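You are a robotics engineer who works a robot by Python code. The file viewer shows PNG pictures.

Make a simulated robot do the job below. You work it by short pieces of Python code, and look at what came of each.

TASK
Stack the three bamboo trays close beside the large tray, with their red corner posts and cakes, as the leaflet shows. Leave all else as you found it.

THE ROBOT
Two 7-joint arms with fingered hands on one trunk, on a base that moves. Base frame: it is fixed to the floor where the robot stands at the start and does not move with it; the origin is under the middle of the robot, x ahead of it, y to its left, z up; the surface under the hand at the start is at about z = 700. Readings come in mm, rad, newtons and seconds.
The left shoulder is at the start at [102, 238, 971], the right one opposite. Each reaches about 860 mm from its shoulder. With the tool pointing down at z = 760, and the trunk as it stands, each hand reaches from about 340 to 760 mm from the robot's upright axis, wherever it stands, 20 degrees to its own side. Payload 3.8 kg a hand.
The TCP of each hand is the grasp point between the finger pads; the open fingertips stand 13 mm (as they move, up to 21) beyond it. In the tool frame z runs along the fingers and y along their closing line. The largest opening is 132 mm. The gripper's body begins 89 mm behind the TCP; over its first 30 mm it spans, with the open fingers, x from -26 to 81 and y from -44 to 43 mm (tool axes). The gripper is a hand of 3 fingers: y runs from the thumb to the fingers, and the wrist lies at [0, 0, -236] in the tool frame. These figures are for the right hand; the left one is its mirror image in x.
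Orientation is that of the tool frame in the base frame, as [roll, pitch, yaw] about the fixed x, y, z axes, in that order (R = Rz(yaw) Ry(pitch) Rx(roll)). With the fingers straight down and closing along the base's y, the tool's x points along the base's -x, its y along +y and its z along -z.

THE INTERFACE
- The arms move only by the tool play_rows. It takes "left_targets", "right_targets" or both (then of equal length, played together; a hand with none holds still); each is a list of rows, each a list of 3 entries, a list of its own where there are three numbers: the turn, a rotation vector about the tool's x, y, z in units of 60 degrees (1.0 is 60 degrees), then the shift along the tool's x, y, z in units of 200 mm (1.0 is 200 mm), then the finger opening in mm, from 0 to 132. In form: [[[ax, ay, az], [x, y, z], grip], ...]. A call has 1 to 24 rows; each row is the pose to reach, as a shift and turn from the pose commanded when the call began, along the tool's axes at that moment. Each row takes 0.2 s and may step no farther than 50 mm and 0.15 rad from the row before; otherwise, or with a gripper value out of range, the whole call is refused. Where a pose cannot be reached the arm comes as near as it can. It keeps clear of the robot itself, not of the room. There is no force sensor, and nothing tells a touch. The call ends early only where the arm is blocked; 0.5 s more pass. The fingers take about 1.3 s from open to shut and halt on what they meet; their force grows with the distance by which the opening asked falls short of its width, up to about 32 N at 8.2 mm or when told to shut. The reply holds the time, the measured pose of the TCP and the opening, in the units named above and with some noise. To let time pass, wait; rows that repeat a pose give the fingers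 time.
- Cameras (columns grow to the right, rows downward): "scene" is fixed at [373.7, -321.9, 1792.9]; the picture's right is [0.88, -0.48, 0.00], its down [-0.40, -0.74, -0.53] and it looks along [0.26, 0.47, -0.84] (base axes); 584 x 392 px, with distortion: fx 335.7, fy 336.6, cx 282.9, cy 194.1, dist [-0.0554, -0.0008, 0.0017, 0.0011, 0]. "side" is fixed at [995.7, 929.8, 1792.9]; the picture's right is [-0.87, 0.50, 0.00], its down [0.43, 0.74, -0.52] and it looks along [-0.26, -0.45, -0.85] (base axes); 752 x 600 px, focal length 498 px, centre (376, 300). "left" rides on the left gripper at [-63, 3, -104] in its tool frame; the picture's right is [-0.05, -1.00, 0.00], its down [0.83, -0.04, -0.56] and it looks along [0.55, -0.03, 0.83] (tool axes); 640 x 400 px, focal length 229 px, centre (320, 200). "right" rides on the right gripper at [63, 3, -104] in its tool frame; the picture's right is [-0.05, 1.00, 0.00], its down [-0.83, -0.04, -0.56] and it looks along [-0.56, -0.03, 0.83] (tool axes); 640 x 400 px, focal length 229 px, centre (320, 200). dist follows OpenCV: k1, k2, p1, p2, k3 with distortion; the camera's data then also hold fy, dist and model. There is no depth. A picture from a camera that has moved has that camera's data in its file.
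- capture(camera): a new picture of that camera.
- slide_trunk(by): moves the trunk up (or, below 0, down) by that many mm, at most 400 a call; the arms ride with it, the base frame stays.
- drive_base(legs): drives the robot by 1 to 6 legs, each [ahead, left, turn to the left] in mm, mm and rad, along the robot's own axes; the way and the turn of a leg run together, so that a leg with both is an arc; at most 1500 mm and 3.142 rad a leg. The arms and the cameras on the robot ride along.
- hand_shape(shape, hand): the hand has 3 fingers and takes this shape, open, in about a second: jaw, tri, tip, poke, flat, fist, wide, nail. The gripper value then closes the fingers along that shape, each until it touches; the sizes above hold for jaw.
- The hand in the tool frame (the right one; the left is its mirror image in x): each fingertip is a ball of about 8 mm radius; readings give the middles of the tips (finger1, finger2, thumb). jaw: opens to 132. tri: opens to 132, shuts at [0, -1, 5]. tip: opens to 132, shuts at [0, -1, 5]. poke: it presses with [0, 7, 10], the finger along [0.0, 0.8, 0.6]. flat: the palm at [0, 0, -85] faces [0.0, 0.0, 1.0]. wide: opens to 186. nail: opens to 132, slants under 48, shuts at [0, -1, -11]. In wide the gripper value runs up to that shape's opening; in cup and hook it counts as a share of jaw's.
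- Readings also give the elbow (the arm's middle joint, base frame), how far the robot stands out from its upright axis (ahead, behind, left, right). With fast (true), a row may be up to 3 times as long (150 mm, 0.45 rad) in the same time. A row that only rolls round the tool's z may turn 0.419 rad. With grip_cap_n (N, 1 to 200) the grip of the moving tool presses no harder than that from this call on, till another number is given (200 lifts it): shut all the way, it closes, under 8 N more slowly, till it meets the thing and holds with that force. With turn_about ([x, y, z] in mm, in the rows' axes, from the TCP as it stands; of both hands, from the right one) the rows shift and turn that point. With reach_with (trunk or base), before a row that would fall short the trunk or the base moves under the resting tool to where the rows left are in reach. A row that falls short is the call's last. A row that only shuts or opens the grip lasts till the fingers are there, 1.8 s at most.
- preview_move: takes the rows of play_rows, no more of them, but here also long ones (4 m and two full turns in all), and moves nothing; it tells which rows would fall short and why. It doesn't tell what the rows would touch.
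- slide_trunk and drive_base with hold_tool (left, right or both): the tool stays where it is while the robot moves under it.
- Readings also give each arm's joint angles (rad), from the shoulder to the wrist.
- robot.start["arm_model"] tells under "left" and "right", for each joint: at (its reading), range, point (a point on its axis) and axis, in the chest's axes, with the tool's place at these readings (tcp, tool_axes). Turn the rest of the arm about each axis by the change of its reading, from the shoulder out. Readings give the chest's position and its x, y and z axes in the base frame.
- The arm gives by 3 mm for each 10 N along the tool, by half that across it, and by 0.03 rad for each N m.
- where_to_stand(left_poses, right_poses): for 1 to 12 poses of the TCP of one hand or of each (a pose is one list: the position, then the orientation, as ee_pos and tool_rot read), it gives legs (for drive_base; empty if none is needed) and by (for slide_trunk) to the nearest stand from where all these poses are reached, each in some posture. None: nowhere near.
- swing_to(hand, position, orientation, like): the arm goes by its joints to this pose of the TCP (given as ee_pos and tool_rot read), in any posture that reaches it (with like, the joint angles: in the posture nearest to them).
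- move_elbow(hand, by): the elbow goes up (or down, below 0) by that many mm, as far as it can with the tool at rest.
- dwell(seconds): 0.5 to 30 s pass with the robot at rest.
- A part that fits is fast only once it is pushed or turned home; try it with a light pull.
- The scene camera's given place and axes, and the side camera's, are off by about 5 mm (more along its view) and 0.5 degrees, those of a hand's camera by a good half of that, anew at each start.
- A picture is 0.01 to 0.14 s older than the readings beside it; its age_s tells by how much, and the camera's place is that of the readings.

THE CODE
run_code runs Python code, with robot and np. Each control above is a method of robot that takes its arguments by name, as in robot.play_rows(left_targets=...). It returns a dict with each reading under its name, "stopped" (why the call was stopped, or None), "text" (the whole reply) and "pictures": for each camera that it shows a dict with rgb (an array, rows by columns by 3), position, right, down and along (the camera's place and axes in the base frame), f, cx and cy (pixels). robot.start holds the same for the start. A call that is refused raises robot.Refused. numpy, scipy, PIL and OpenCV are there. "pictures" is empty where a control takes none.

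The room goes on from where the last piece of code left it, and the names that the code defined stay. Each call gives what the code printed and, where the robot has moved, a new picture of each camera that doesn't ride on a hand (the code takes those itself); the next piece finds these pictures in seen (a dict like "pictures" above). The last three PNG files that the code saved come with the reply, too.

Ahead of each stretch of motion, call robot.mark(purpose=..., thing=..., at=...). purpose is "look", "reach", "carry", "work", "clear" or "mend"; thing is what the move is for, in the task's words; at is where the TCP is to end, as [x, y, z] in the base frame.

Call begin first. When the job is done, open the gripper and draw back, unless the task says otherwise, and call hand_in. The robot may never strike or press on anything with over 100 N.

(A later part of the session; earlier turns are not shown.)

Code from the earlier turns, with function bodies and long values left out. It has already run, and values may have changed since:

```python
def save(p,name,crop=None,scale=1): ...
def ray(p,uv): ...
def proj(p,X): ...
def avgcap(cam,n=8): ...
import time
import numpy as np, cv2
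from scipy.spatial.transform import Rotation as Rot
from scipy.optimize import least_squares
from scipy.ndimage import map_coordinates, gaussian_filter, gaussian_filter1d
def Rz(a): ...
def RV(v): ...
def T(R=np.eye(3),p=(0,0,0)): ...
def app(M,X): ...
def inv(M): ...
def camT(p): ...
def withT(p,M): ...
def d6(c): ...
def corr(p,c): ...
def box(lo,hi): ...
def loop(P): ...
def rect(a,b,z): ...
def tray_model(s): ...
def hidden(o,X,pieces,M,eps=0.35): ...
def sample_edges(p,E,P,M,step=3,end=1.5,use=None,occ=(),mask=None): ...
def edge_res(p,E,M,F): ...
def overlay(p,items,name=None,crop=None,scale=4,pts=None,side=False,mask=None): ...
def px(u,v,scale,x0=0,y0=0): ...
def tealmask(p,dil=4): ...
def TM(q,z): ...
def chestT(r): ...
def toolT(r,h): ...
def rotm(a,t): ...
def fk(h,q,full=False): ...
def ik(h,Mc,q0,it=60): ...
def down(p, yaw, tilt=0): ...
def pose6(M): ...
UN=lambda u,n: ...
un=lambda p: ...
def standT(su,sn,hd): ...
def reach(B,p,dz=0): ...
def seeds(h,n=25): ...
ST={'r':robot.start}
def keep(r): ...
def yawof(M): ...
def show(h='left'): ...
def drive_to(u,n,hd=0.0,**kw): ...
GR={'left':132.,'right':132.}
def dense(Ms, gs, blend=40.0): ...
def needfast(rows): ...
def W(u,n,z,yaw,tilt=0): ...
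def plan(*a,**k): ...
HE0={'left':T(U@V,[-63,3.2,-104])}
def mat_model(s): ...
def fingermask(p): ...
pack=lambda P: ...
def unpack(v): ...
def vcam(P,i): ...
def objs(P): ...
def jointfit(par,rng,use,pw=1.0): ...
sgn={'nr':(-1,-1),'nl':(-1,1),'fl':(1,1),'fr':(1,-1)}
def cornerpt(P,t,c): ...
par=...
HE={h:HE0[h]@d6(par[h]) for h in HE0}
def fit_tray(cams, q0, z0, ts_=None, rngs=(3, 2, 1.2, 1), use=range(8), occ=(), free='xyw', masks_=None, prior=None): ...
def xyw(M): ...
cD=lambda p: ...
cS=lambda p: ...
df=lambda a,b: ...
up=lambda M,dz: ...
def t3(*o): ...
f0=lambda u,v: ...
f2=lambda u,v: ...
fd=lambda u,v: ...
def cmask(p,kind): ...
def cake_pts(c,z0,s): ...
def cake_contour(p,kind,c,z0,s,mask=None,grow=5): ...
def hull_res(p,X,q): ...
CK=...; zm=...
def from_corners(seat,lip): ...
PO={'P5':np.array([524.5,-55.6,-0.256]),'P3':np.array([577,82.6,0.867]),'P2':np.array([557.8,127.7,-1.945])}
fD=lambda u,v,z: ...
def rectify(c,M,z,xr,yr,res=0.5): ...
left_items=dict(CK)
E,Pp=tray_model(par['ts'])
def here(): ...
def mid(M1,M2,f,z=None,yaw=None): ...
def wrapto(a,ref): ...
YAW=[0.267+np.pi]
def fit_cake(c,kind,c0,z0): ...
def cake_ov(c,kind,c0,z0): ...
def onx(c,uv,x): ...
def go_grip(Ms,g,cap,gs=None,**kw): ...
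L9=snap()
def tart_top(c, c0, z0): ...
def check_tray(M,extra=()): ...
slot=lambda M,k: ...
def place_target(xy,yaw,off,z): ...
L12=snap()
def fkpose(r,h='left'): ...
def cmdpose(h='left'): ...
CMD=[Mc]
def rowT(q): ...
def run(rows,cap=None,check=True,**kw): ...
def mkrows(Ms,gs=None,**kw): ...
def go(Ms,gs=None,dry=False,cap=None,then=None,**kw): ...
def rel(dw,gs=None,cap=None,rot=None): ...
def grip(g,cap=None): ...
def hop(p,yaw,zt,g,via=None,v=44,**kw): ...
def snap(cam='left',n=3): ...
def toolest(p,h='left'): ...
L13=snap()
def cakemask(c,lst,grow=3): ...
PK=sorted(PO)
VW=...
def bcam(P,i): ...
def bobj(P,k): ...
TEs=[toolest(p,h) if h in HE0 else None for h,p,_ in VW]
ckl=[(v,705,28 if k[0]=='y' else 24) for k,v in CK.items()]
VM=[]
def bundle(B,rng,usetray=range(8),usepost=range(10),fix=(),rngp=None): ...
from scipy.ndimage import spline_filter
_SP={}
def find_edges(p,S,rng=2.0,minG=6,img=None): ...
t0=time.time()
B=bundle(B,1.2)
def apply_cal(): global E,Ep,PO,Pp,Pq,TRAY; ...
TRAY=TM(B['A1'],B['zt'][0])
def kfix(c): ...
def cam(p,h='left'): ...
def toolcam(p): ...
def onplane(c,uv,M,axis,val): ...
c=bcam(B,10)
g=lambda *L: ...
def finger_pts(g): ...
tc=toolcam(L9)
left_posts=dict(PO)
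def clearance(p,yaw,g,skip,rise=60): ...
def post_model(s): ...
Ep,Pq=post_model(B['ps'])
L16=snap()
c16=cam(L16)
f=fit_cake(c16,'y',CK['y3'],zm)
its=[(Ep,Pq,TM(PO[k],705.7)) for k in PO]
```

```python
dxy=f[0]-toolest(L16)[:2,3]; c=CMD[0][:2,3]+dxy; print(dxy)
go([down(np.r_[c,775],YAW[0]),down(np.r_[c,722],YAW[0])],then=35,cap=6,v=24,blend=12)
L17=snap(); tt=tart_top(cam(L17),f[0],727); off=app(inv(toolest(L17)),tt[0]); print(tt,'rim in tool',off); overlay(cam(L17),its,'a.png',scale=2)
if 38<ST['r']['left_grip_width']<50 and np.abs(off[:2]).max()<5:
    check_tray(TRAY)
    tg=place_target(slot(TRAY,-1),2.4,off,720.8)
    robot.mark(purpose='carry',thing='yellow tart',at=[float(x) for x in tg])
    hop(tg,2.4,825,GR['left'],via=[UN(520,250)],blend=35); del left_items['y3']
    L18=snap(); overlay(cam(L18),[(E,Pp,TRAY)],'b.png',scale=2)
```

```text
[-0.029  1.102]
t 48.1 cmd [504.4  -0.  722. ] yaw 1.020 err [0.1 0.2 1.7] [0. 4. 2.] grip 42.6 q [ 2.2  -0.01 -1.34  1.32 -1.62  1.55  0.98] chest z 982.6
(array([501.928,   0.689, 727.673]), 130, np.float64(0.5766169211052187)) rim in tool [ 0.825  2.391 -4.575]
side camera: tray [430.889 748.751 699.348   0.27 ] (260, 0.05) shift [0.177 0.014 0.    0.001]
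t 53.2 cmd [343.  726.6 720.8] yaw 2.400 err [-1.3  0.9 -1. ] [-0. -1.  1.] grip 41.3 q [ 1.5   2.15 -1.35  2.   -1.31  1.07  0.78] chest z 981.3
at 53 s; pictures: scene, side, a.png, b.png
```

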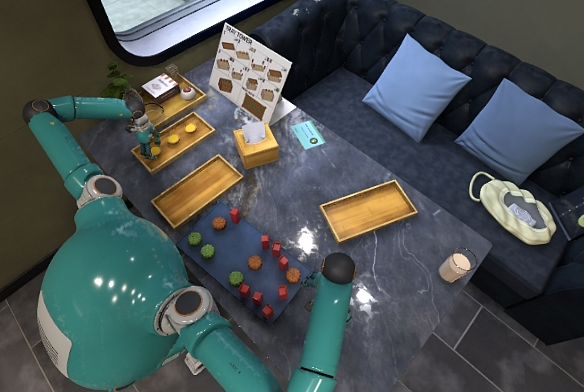

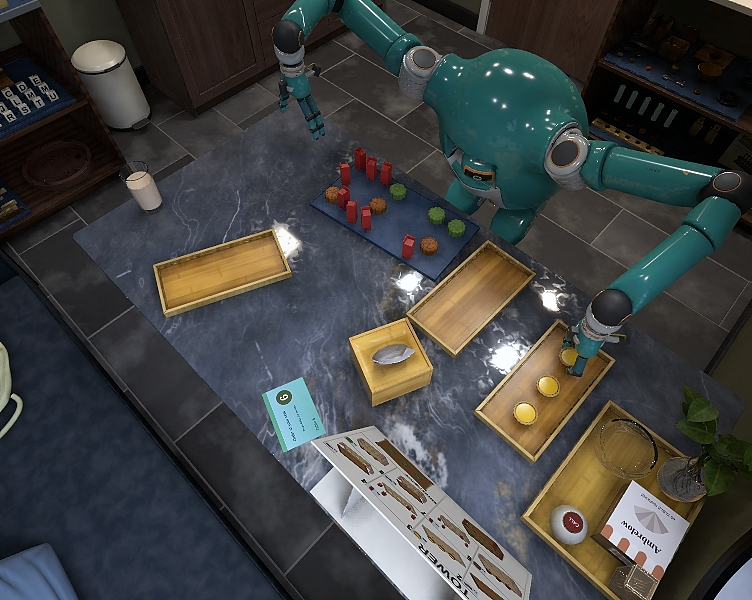

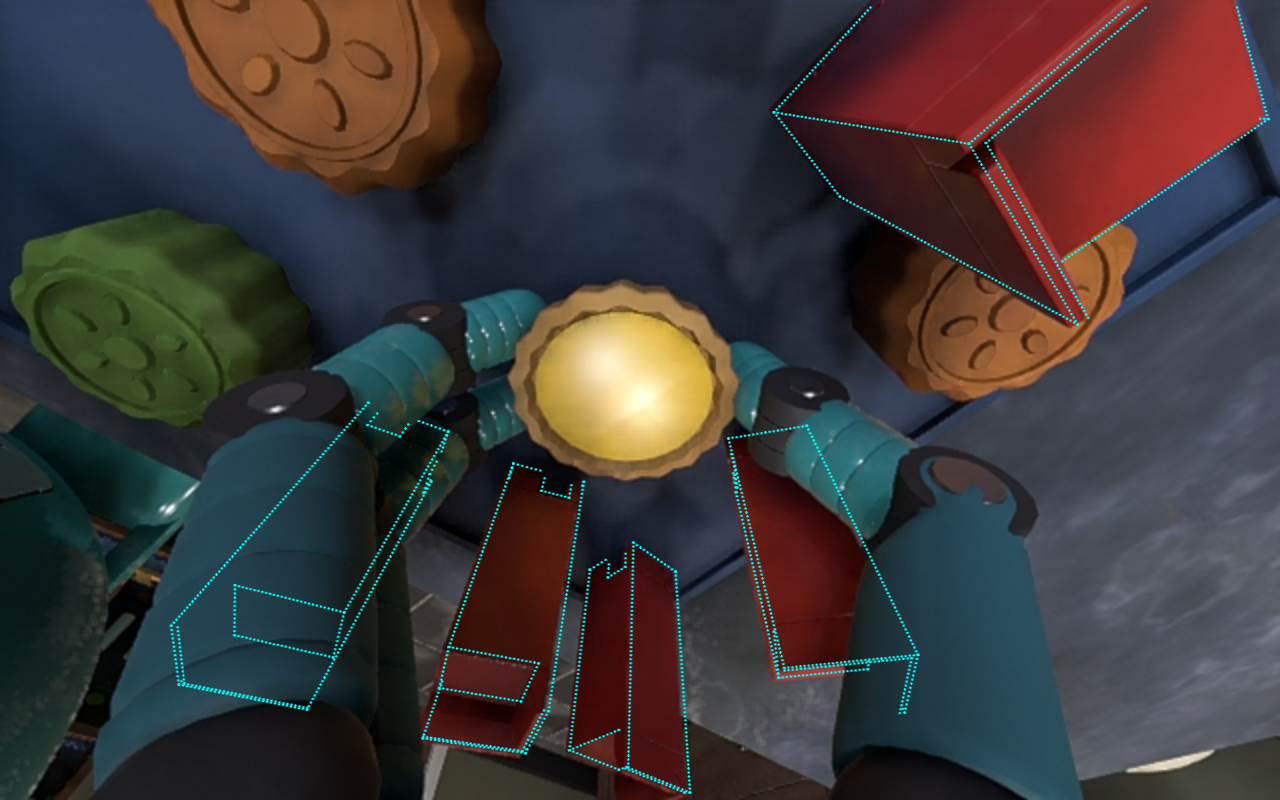

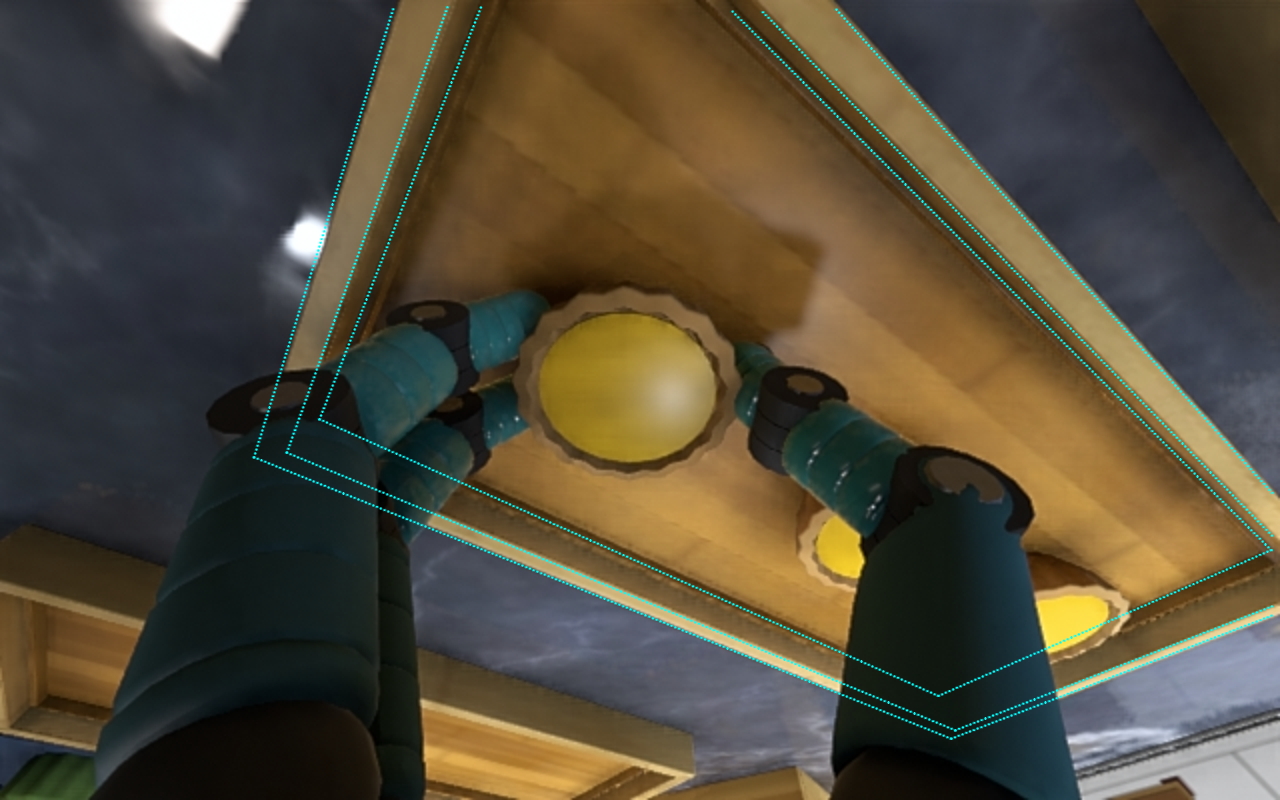

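```python
robot.mark(purpose='clear',thing='yellow tart',at=[343,727,721])
grip(64); L19=snap()
left_posts=dict(PO)
for k in PK:
    ph=PO[k][2]
    print(k,un(PO[k]).round(),[(n,round(float(wrapto(ph+d,0)),2),clearance(np.r_[PO[k][:2],759],ph+d,40,k)) for n,d in [('X',np.pi),('Y',-np.pi/2),('ox',0),('oy',np.pi/2)]])
YAW0=YAW[0]
for k,d in [('P4',-np.pi/2),('P4',np.pi),('P6',-np.pi/2),('P6',np.pi),('P3',-np.pi/2)]:
    print(k,d); hop(np.r_[PO[k][:2],759],wrapto(PO[k][2]+d,0),830,40,via=[UN(520,250)],dry=True)
```

```text
t 54.5 cmd [343.  726.6 720.8] yaw 2.400 err [-1.1  0.4  0.9] [ 1. -2.  2.] grip 62.6 q [ 1.5   2.15 -1.35  2.   -1.31  1.07  0.78] chest z 981.3
P1 [562. 122.] [('X', 0.64, (19.6, 'b1')), ('Y', 2.21, (19.2, 'b1')), ('ox', -2.5, (26.8, 'b1')), ('oy', -0.93, (26.1, 'b1'))]
P2 [570. -30.] [('X', 1.2, (8.3, 'P3')), ('Y', 2.77, (-3.5, 'P3')), ('ox', -1.94, (-3.1, 'P3')), ('oy', -0.37, (8.5, 'P3'))]
P3 [577. -77.] [('X', -2.29, (-2.4, 'P2')), ('Y', -0.72, (7.7, 'P4')), ('ox', 0.85, (-11.0, 'P2')), ('oy', 2.43, (-2.7, 'P4'))]
P4 [ 559. -128.] [('X', -1.24, (15.6, 'P3')), ('Y', 0.33, (-9.5, 'P3')), ('ox', 1.9, (22.8, 'b3')), ('oy', -2.81, (1.5, 'P3'))]
P5 [ 489. -197.] [('X', 2.86, (19.9, 'P8')), ('Y', -1.85, (12.8, 'P7')), ('ox', -0.28, (23.7, 'b3')), ('oy', 1.29, (12.4, 'P8'))]
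P6 [ 407. -109.] [('X', -0.96, (20.9, 'g3')), ('Y', 0.61, (-11.0, 'P7')), ('ox', 2.18, (20.0, 'P7')), ('oy', -2.53, (-11.0, 'P7'))]
P7 [ 421. -155.] [('X', 0.73, (-11.0, 'P6')), ('Y', 2.3, (5.1, 'P8')), ('ox', -2.41, (-11.0, 'P6')), ('oy', -0.84, (15.6, 'P6'))]
P8 [ 415. -207.] [('X', 1.84, (8.6, 'P5')), ('Y', -2.88, (-11.0, 'P7')), ('ox', -1.31, (7.3, 'P5')), ('oy', 0.27, (-7.8, 'P7'))]
P4 -1.5707963267948966
22 rows fast False every row is in reach
left fingertips at the last pose, as now bent (base frame): [[572.0, 70.0, 754.0], [549.0, 62.0, 754.0], [586.0, -9.0, 755.0]]
P4 3.141592653589793
24 rows fast True every row is in reach
left fingertips at the last pose, as now bent (base frame): [[614.0, 30.0, 754.0], [606.0, 53.0, 754.0], [535.0, 16.0, 755.0]]
P6 -1.5707963267948966
22 rows fast False every row is in reach
left fingertips at the last pose, as now bent (base frame): [[409.0, 45.0, 754.0], [389.0, 31.0, 754.0], [444.0, -27.0, 755.0]]
P6 3.141592653589793
24 rows fast True every row is in reach
left fingertips at the last pose, as now bent (base frame): [[460.0, 19.0, 754.0], [446.0, 38.0, 754.0], [388.0, -17.0, 755.0]]
P3 -1.5707963267948966
24 rows fast True every row is in reach
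left fingertips at the last pose, as now bent (base frame): [[611.0, 104.0, 754.0], [593.0, 120.0, 754.0], [550.0, 53.0, 755.0]]
at 55 s; pictures: scene, side
```

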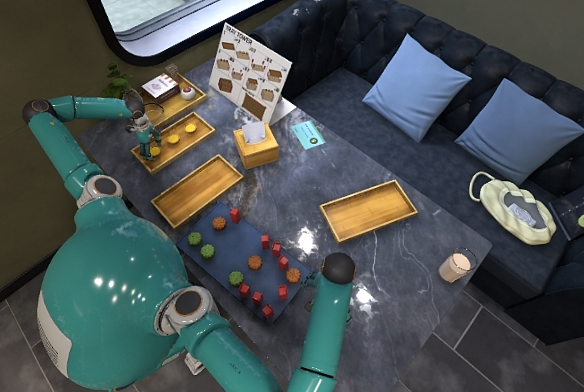

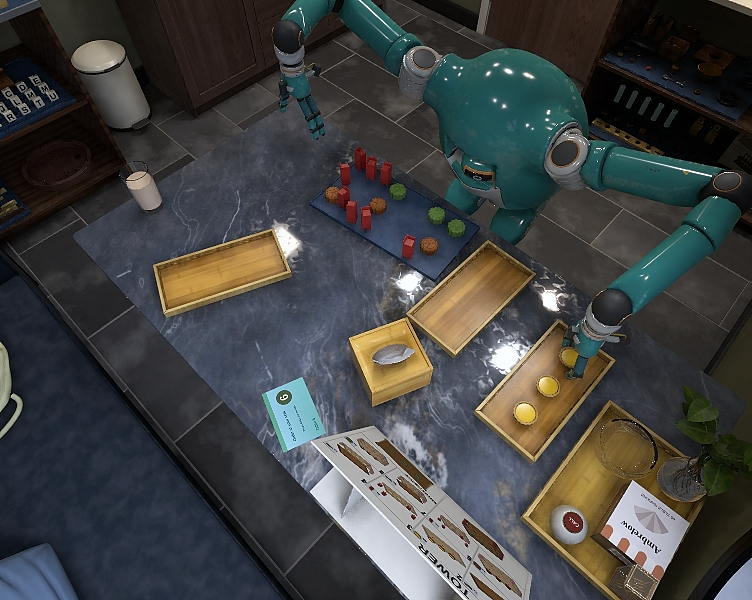

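```python
def fit_model(c,E_,P_,M,free='xyw',rngs=(4,2.5,1.5,1.2),use=None,occ=(),mask=None,step=2,pivot=(0,0,0),sig=None,minG=6,img=None):
    idx=[{'x':0,'y':1,'z':2,'r':3,'p':4,'w':5}[a] for a in free]; mask=fingermask(c) if mask is None else mask
    Pv=T(p=pivot); M00=M.copy(); v=np.zeros(len(idx))
    sig=np.array([5,5,5,100,100,150.] if sig is None else sig)[idx]
    def mk(v):
        d=np.zeros(6); d[idx]=v; return M00@Pv@d6(d)@inv(Pv)
    for rng in rngs:
        F=find_edges(c,sample_edges(c,E_,P_,mk(v),step=step,use=use,mask=mask,occ=occ),rng,minG,img=img)
        s=least_squares(lambda v:np.r_[edge_res(c,E_,mk(v),F)/0.35,v/sig],v,loss='soft_l1',x_scale=sig); v=s.x
    sd=np.sqrt(np.diag(np.linalg.inv(s.jac.T@s.jac)))
    return mk(v),dict(n=len(F),med=round(float(np.median(np.abs(s.fun[:len(F)]))*0.35),2),d=v.round(2),sd=sd.round(2))
PUSE=[0,1,2,3,4,5,6,7,8,9,14,15,16,17,18,19,20,21]
def bbox(c,E_,M,pad=25):
    uv=proj(c,app(M,E_.reshape(-1,3))); return (max(0,uv[:,0].min()-pad),max(0,uv[:,1].min()-pad),min(640,uv[:,0].max()+pad),min(400,uv[:,1].max()+pad))
def look_post(k,name='a.png'):
    p=snap(); c=cam(p); occ=[(Pq,TM(v,705.7)) for j,v in left_posts.items() if j!=k]
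    M,info=fit_model(c,Ep,Pq,TM(left_posts[k],705.7),'xyzw',use=PUSE,occ=occ,sig=[5,5,1,1,1,150]); print(k,xyw(M),info)
    overlay(c,[(Ep,Pq,M)],name,crop=bbox(c,Ep,M,35),scale=5,side=True); return p,M
robot.mark(purpose='reach',thing='red corner post',at=[508,270,759])
hop(np.r_[PO['P1'][:2],800],wrapto(PO['P1'][2]-np.pi/2,2),822,42)
L20,MP=look_post('P1')
```

```text
t 58.0 cmd [508.3 269.8 800. ] yaw 2.209 err [ 0.1 -0.2 -0.5] [4. 1. 4.] grip 42.8 q [ 2.06  0.81 -1.12  2.04 -1.48  1.72  2.06] chest z 977.2
P1 [507.314 269.426 705.205  -2.525] {'n': 101, 'med': 0.41, 'd': array([  0.99,  -0.29,  -0.5 , -20.99]), 'sd': array([0.05, 0.15, 0.38, 4.8 ])}
at 58 s; pictures: scene, side, a.png
```

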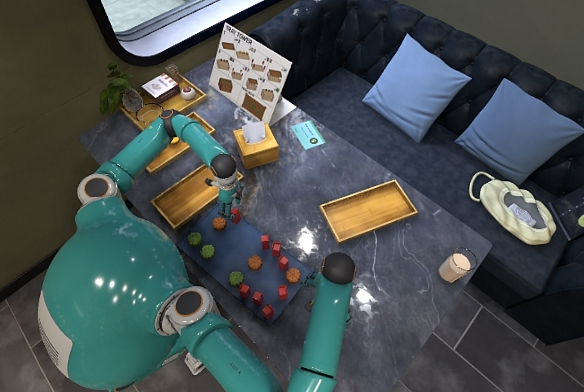

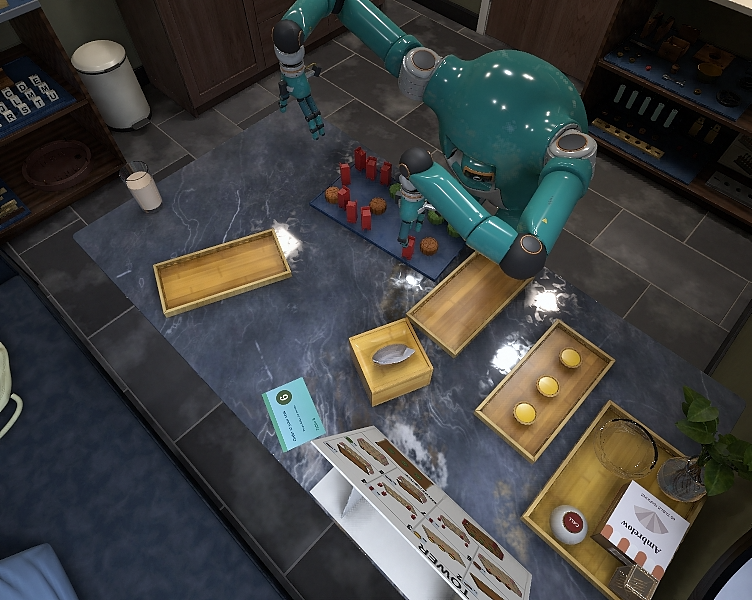

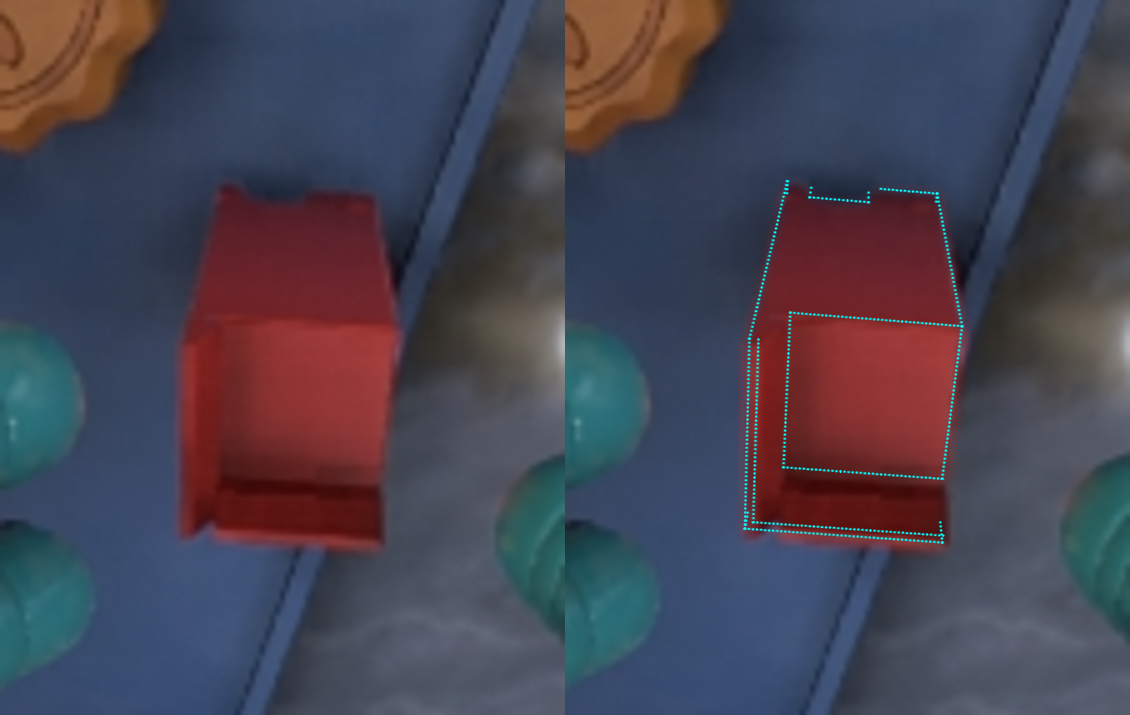

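```python
def addview(p,ex,h='left'):
    i=len(VW); VW.append((h,p,ex)); TEs.append(toolest(p,h) if h in HE0 else None); B['v%d'%i]=np.zeros(6); c=bcam(B,i)
    cm=(cmask(p,'y')|cmask(p,'g'))&cakemask(c,ckl+[(slot(TRAY,k),704,28) for k in (-1,0,1)])
    VM.append(fingermask(p)|(cv2.dilate(cm.astype(np.uint8),np.ones((3,3),np.uint8))>0)); return i
for p,ex in [(L16,[]),(L17,[]),(L19,['A1']),(L20,[])]: addview(p,ex)
for nm,p in [('L13',L13),('L16',L16),('L17',L17),('L20',L20),('L12',L12)]:
    c=cam(p); out=[]
    for k in PK:
        occ=[(Pq,TM(v,708)) for j,v in PO.items() if j!=k]
        if len(sample_edges(c,Ep,Pq,TM(PO[k],708),step=2,use=PUSE,mask=fingermask(c),occ=occ))<60: continue
        M,info=fit_model(c,Ep,Pq,TM(PO[k],708),'xyzw',use=PUSE+[10,11],occ=occ,sig=[5,5,4,1,1,150]); out.append((k,xyw(M).round(2),info['med']))
    print(nm); [print('  ',o) for o in out]
M,info=fit_model(cam(L20),Ep,Pq,TM(PO['P1'],708),'xyzw',use=PUSE+[10,11],sig=[5,5,4,1,1,150]); overlay(cam(L20),[(Ep,Pq,M)],'a.png',crop=bbox(cam(L20),Ep,M,15),scale=8,side=True)
save(L17,'b.png',crop=(370,0,640,180),scale=5)
```

```text
L13
   ('P2', array([556.65, 126.67, 706.75,  -1.9 ]), 0.12)
   ('P3', array([576.4 ,  82.88, 706.46,   0.86]), 0.07)
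   ('P5', array([523.39, -55.07, 711.56,  -0.26]), 0.07)
   ('P6', array([420.93,   6.8 , 706.56,   2.18]), 0.11)
   ('P7', array([446.37, -32.2 , 707.96,  -2.42]), 0.13)
L16
   ('P4', array([572.24,  29.09, 707.83,   1.89]), 0.17)
   ('P5', array([523.19, -55.08, 707.62,  -0.23]), 0.3)
   ('P7', array([447.39, -34.02, 708.34,  -2.44]), 0.16)
   ('P8', array([454.6 , -87.31, 705.7 ,  -1.3 ]), 0.19)
L17
   ('P4', array([570.91,  30.17, 711.35,   1.9 ]), 0.36)
   ('P5', array([514.88, -92.18, 691.63,  -0.22]), 0.12)
   ('P7', array([446.77, -33.53, 707.04,  -2.43]), 0.27)
   ('P8', array([454.59, -85.73, 706.94,  -1.31]), 0.33)
L20
   ('P1', array([507.02, 270.09, 708.66,  -2.52]), 0.21)
   ('P2', array([555.11, 126.63, 707.56,  -1.95]), 0.2)
   ('P4', array([572.16,  26.71, 705.32,   1.87]), 0.16)
L12
   ('P2', array([556.5 , 125.93, 707.13,  -1.97]), 0.27)
   ('P3', array([577.52,  82.91, 706.38,   0.9 ]), 0.22)
   ('P5', array([525.84, -58.78, 705.87,  -0.27]), 0.13)
   ('P6', array([421.5 ,   7.41, 707.21,   2.17]), 0.26)
   ('P7', array([447.62, -33.5 , 707.53,  -2.4 ]), 0.15)
at 58 s; pictures: a.png, b.png
```

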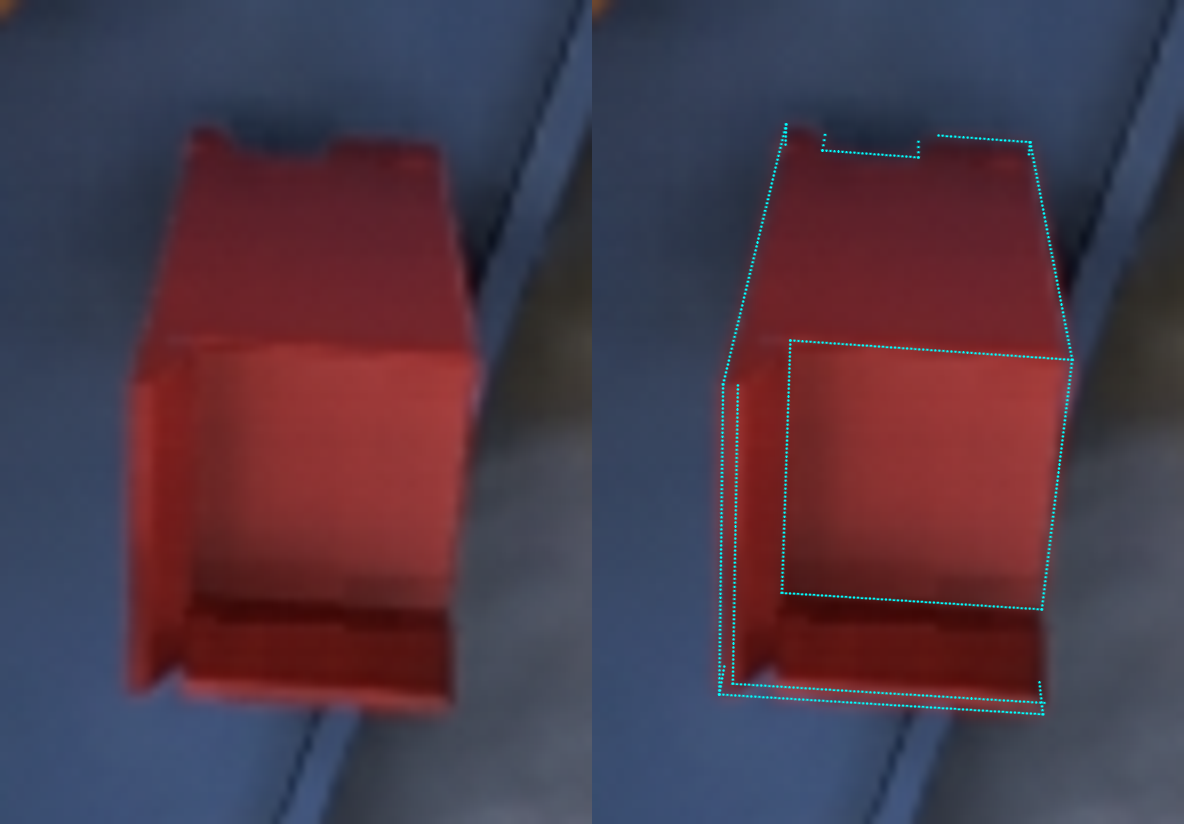

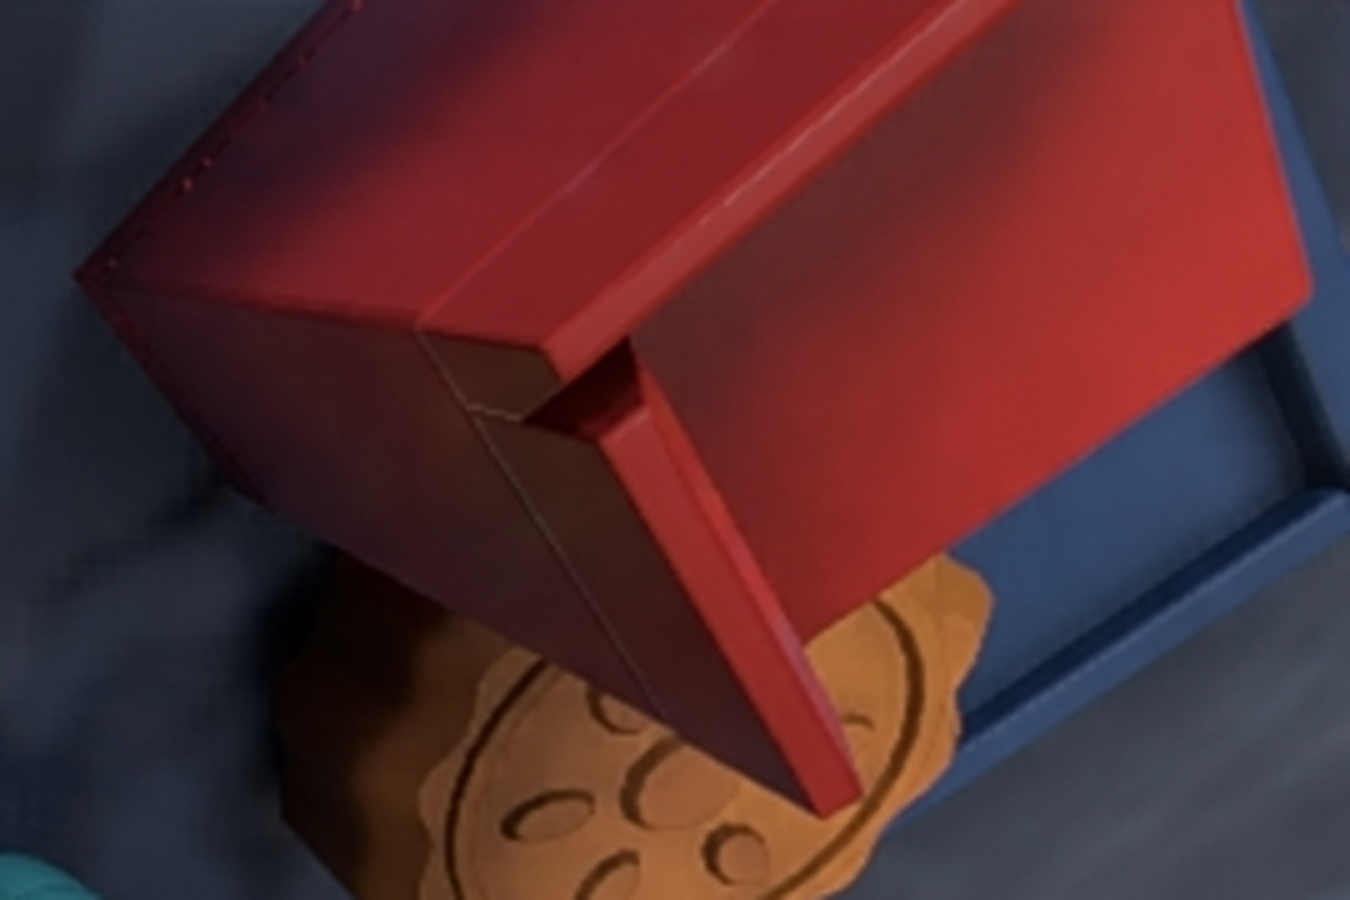

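```python
B['zm']=np.array([707.3]); B['ps'][4]=1.8
B['P1']=np.array([507.3,269.9,-2.52])
t0=time.time()
B=bundle(B,2.0,usepost=PUSE+[10,11],rngp=3,fix=('ps',)); B=bundle(B,1.5,usepost=PUSE+[10,11],rngp=2); B=bundle(B,1.2,usepost=PUSE+[10,11],rngp=1.5); print(time.time()-t0)
for k in B:
    if k[0]!='v' or np.abs(B[k]).max()>0: print(k,B[k])
```

```text
2.0 6328 med px 0.204
1.5 6339 med px 0.203
1.2 6255 med px 0.194
53.60924029350281
HL [ 0.995 -0.724  6.325 -3.303  0.009 -3.548]
HR [ 0.295  1.577 -4.634  3.599 -0.144 -1.607]
D [ 5.191 -3.794  4.549  2.088  0.855 -0.621]
S [ 7.695 -3.165 -6.6    2.615  1.143  4.556]
KL [ 0.007 -0.528 -0.269]
ts [329.402 160.519  19.694   7.161   4.2  ]
zt [700.817]
A0 [443.442 710.197   0.317]
B [432.893 461.361   0.265]
C [958.807  67.267  -0.135]
A1 [430.711 748.578   0.27 ]
M [466.053 125.497   0.39 ]
ms [223.799 437.154   8.057   3.      6.   ]
ps [24.471 60.968  9.263  3.778  1.8    9.105  4.224 11.386]
zm [707.755]
P1 [507.94  269.583  -2.516]
P2 [556.    125.711  -1.956]
P3 [576.097  82.555   0.859]
P4 [572.742  27.977   1.881]
P5 [523.126 -55.67   -0.256]
P6 [420.655   6.495   2.179]
P7 [446.654 -34.449  -2.421]
P8 [454.978 -86.104  -1.302]
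v0 [0.33  0.124 0.476 0.079 0.107 0.602]
v1 [ 0.333  0.189 -0.192 -0.127  0.159  0.386]
v2 [-0.097 -0.11   0.156 -0.147 -0.057  0.148]
v3 [-0.003  0.071 -0.013  0.022 -0.039 -0.034]
v4 [ 0.003  0.497  0.088 -0.13   0.139 -0.129]
v5 [-0.448 -0.603 -0.243 -0.182 -0.744  0.784]
v6 [ 0.174  0.005 -0.531  0.652 -0.062  0.666]
v7 [ 0.813 -1.377 -0.039  0.268 -0.32  -0.273]
v8 [-0.502  0.556  0.344 -0.034 -0.113 -0.515]
v9 [-0.134  1.133 -0.069 -0.532 -0.024 -0.702]
v10 [ 0.255  0.294 -0.286 -0.133 -0.333 -0.497]
v11 [-0.495 -0.593 -0.215  0.326 -0.381  0.325]
v12 [-0.543  0.533 -0.163 -0.422 -0.415  0.03 ]
v13 [ 0.642 -0.694  0.038  0.703  0.435  0.603]
v14 [-0.1    0.163  0.116 -0.276 -0.002 -0.638]
v18 [-0.312  0.108  0.083  0.775  0.058  0.29 ]
v19 [ 0.162 -0.479  0.102  0.18   0.402 -1.458]
v20 [-0.11   0.772  0.129 -1.364 -0.191  0.23 ]
v21 [ 0.031 -0.57   0.221  0.339  1.418  0.167]
at 58 s; pictures: none, as the robot has not moved
```

```python
B['ps']=np.array([24.45,60.9,9.3,3.9,1.8,9.0,4.1,11.3]); apply_cal(); TRAY=TM(B['A1'],B['zt'][0]); left_posts=dict(PO); ZM=707.7
PU2=PUSE+[10,11]
def look_post(k,name='a.png',p=None):
    p=snap() if p is None else p; c=cam(p); occ=[(Pq,TM(v,ZM)) for j,v in left_posts.items() if j!=k]
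    M,info=fit_model(c,Ep,Pq,TM(left_posts[k],ZM),'xyzw',use=PU2,occ=occ,sig=[5,5,1,1,1,150]); print(k,xyw(M),info)
    overlay(c,[(Ep,Pq,M)],name,crop=bbox(c,Ep,M,35),scale=5,side=True); return p,M
def grasp_post(k,p,M,dpsi,z=761):
    c=CMD[0][:2,3]+M[:2,3]-toolest(p)[:2,3]; yaw=wrapto(xyw(M)[3]+dpsi,YAW[0])
    go([down(np.r_[c,790],yaw),down(np.r_[c,z],yaw)],then=10,cap=15,v=20,blend=8); YAW[0]=yaw
    q=snap(); G=inv(toolest(q))@M
    G,info=inhand(q,G); del left_posts[k]; return q,G
def inhand(q,G,name='b.png',rngs=(4,2.5,1.5,1.2)):
    tc=toolcam(q); G2,info=fit_model(tc,Ep,Pq,G,'xyzrpw',use=PU2,pivot=(0,0,48),sig=[3,3,2,50,50,80],rngs=rngs)
    print('in hand: grip point',app(G2,[0,0,48]),'foot',G2[:3,3],'axis',G2[:3,2],'x',G2[:3,0],info)
    if name: overlay(tc,[(Ep,Pq,G2)],name,crop=bbox(tc,Ep,G2,30),scale=5,side=True)
    return G2,info
_,MP=look_post('P1',p=L20)
L21,G=grasp_post('P1',L20,MP,-np.pi/2); print(ST['r']['left_fingertips'])
```

```text
P1 [507.066 269.766 709.368  -2.517] {'n': 135, 'med': 0.21, 'd': array([ 0.6 , -0.66,  1.67, -1.64]), 'sd': array([0.03, 0.12, 0.23, 3.65])}
t 59.9 cmd [507.1 269.8 761. ] yaw 2.195 err [ 0.   2.  -0.7] [3. 0. 3.] grip 21.8 q [ 1.99  0.8  -1.17  2.06 -1.57  1.68  2.05] chest z 977.2
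in hand: grip point [0.973 0.485 2.699] foot [ 1.275 -0.412 50.69 ] axis [-0.006  0.019 -1.   ] x [0.016 1.    0.019] {'n': 134, 'med': 0.14, 'd': array([-0.21, -0.04,  0.62,  2.9 , 20.21, 19.47]), 'sd': array([0.03, 0.08, 0.13, 1.5 , 1.94, 3.49])}
[[-11.7, 18.7, 4.8], [12.3, 18.1, 4.5], [-0.9, -18.5, 3.3]]
at 60 s; pictures: scene, side, a.png, b.png
```

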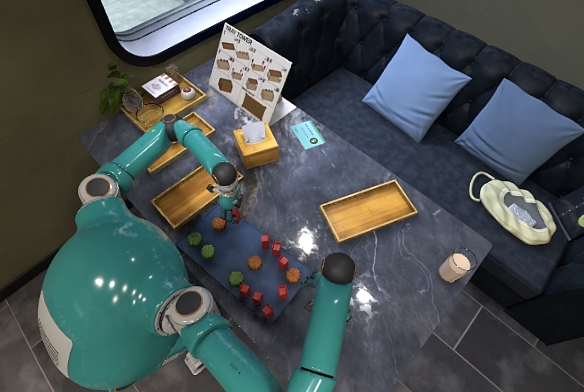

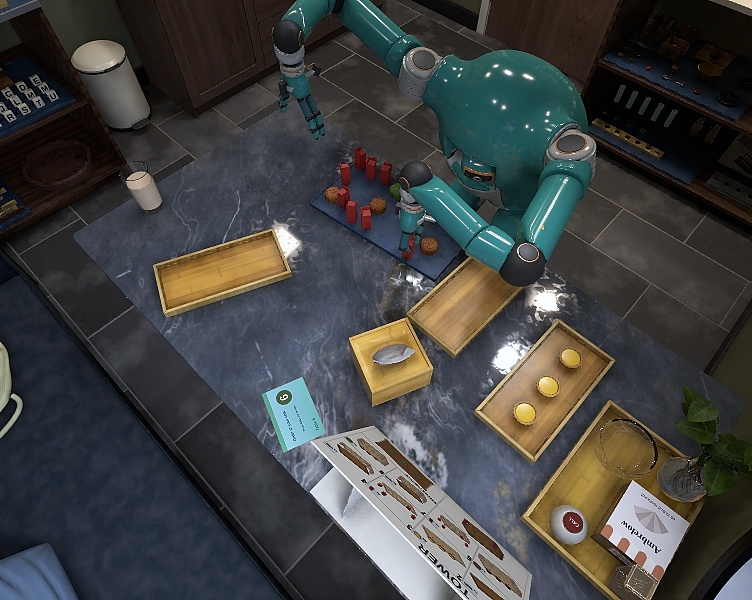

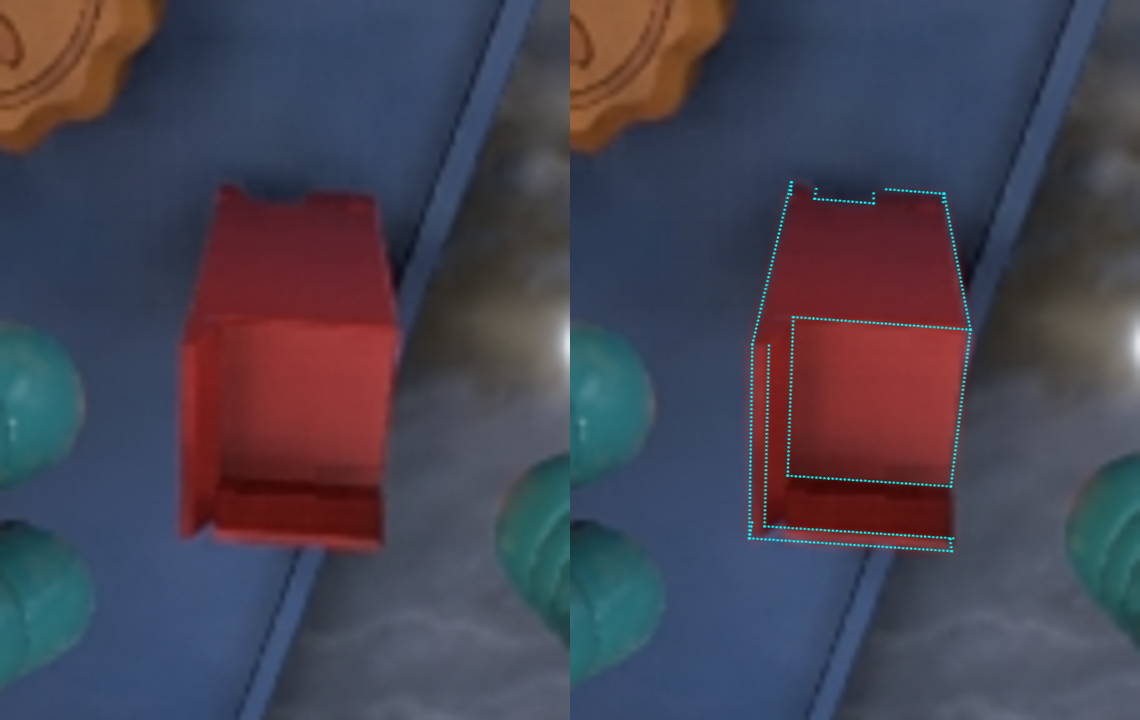

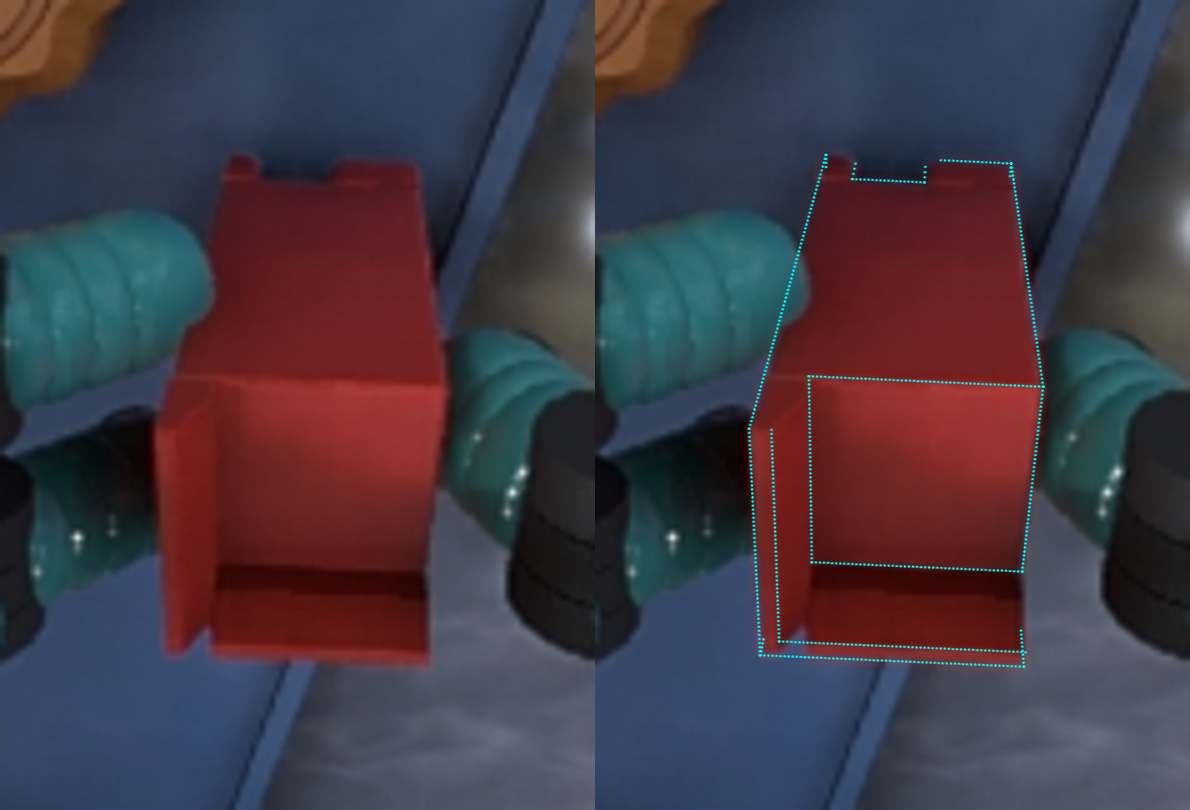

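```python
CROT={'fl':0,'nl':np.pi/2,'nr':np.pi,'fr':-np.pi/2}; INS=7.35
def seatT(Mt,cn_):
    sx,sy=sgn[cn_]; L_,W_,h_=B['ts'][:3]
    return Mt@T(Rz(CROT[cn_]),[sx*(L_/2-INS),sy*(W_/2-INS),h_-B['ps'][5]])
def carry_to(M,yaw_ref,zt,via=None,dry=False,v=42):
    # like hop, but ends in the full pose M
    y0=YAW[0]; yaw=wrapto(yawof(M),yaw_ref); p0=CMD[0][:3,3]; p=M[:3,3]; tilt=inv(down(p,yaw))@M
    pts=[np.r_[p0[:2],zt]]+[np.r_[w[:2],zt if len(w)<3 else w[2]] for w in (via or [])]+[np.r_[p[:2],zt]]
    sl=np.r_[0,np.cumsum([np.linalg.norm(pts[i+1]-pts[i])+1e-6 for i in range(len(pts)-1)])]; Ms=[]
    for i in range(len(pts)-1):
        nsub=int(abs(yaw-y0)*(sl[i+1]-sl[i])/sl[-1]/2.5)+1
        for j in range(nsub):
            f=(sl[i]+(sl[i+1]-sl[i])*j/nsub)/sl[-1]; Ms.append(down(pts[i]+(pts[i+1]-pts[i])*j/nsub,y0+(yaw-y0)*f))
    Ms.append(down(pts[-1],yaw)@tilt)
    if zt-p0[2]<2: Ms=Ms[1:]
    if zt-p[2]>2: Ms.append(M)
    r=go(Ms,GR['left'],v=v,blend=35,dry=dry)
    if not dry: YAW[0]=yaw
    return r
def align(cn_,Mt,G,name='a.png',occ=(),p=None,zfree=1.5):
    # measure the held post and the tray corner in one picture; all in the tool frame
    p=snap() if p is None else p; tc=toolcam(p); Tl=toolest(p)
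    G2,info=inhand(p,G,name=None,rngs=(3,2,1.5,1.2))
    S0_=seatT(Mt,cn_); Tt=inv(Tl)@Mt; piv=(inv(Mt)@S0_)[:3,3]
    oc=[(Pq,G2)]+[(Pq,inv(Tl)@M) for M in occ]
    mask=fingermask(p)|(cv2.dilate(cmask(p,'r').astype(np.uint8),np.ones((5,5),np.uint8))>0)
    Tt2,info2=fit_model(tc,E,Pp,Tt,'xyzrpw',rngs=(5,3,2,1.5),use=range(8),occ=oc,mask=mask,step=3,pivot=piv,sig=[4,4,zfree,2,2,15],minG=8); print('tray',info2)
    S=Tt2@inv(Mt)@S0_
    D=inv(Tt2)@G2; Sx=inv(Tt2)@S
    err=app(D,[0,0,4])-app(Sx,[0,0,4]); rot=Rot.from_matrix(D[:3,:3]@Sx[:3,:3].T).as_rotvec()
    print('post - seat (tray axes): %s mm, rot %s mrad'%(err.round(2),(rot*1000).round(0)))
    if name:
        a=overlay(tc,[(E,Pp,Tt2),(Ep,Pq,G2)],crop=(215,60,425,280),scale=3.6,side=True); save(a,name)
    return dict(p=p,G=G2,S=S,Tt=Tt2,err=err,rot=rot)
check_tray(TRAY)
Sw=seatT(TRAY,'nr'); tgt=Sw@inv(G)
robot.mark(purpose='carry',thing='red corner post',at=[float(x) for x in tgt[:3,3]])
carry_to(up(tgt,15),1.84,810)
al=align('nr',TRAY,G); save(al['p'],'b.png',scale=2)
```

```text
side camera: tray [431.058 748.657 700.817   0.27 ] (260, 0.07) shift [ 0.347  0.079  0.    -0.   ]
t 63.0 cmd [298.8 637.4 777.2] yaw 1.825 err [0.2 1.6 1.2] [-4.  1.  2.] grip 21.7 q [ 1.6   2.36 -1.25  2.36 -1.26  1.19  0.4 ] chest z 980.5
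in hand: grip point [2.221 0.372 4.172] foot [ 2.031 -0.282 52.167] axis [ 0.004  0.014 -1.   ] x [0.018 1.    0.014] {'n': 127, 'med': 0.19, 'd': array([ -0.07,   1.24,  -1.48, -10.33,  -4.88,   2.06]), 'sd': array([0.04, 0.12, 0.16, 1.87, 3.14, 5.52])}
tray {'n': 268, 'med': 0.13, 'd': array([-0.04,  2.83,  7.75,  4.21,  1.42, -0.61]), 'sd': array([0.07, 0.34, 0.79, 6.21, 2.13, 0.93])}
post - seat (tray axes): [ 0.14 -2.85  6.52] mm, rot [3. 5. 4.] mrad
at 63 s; pictures: scene, side, a.png, b.png
```

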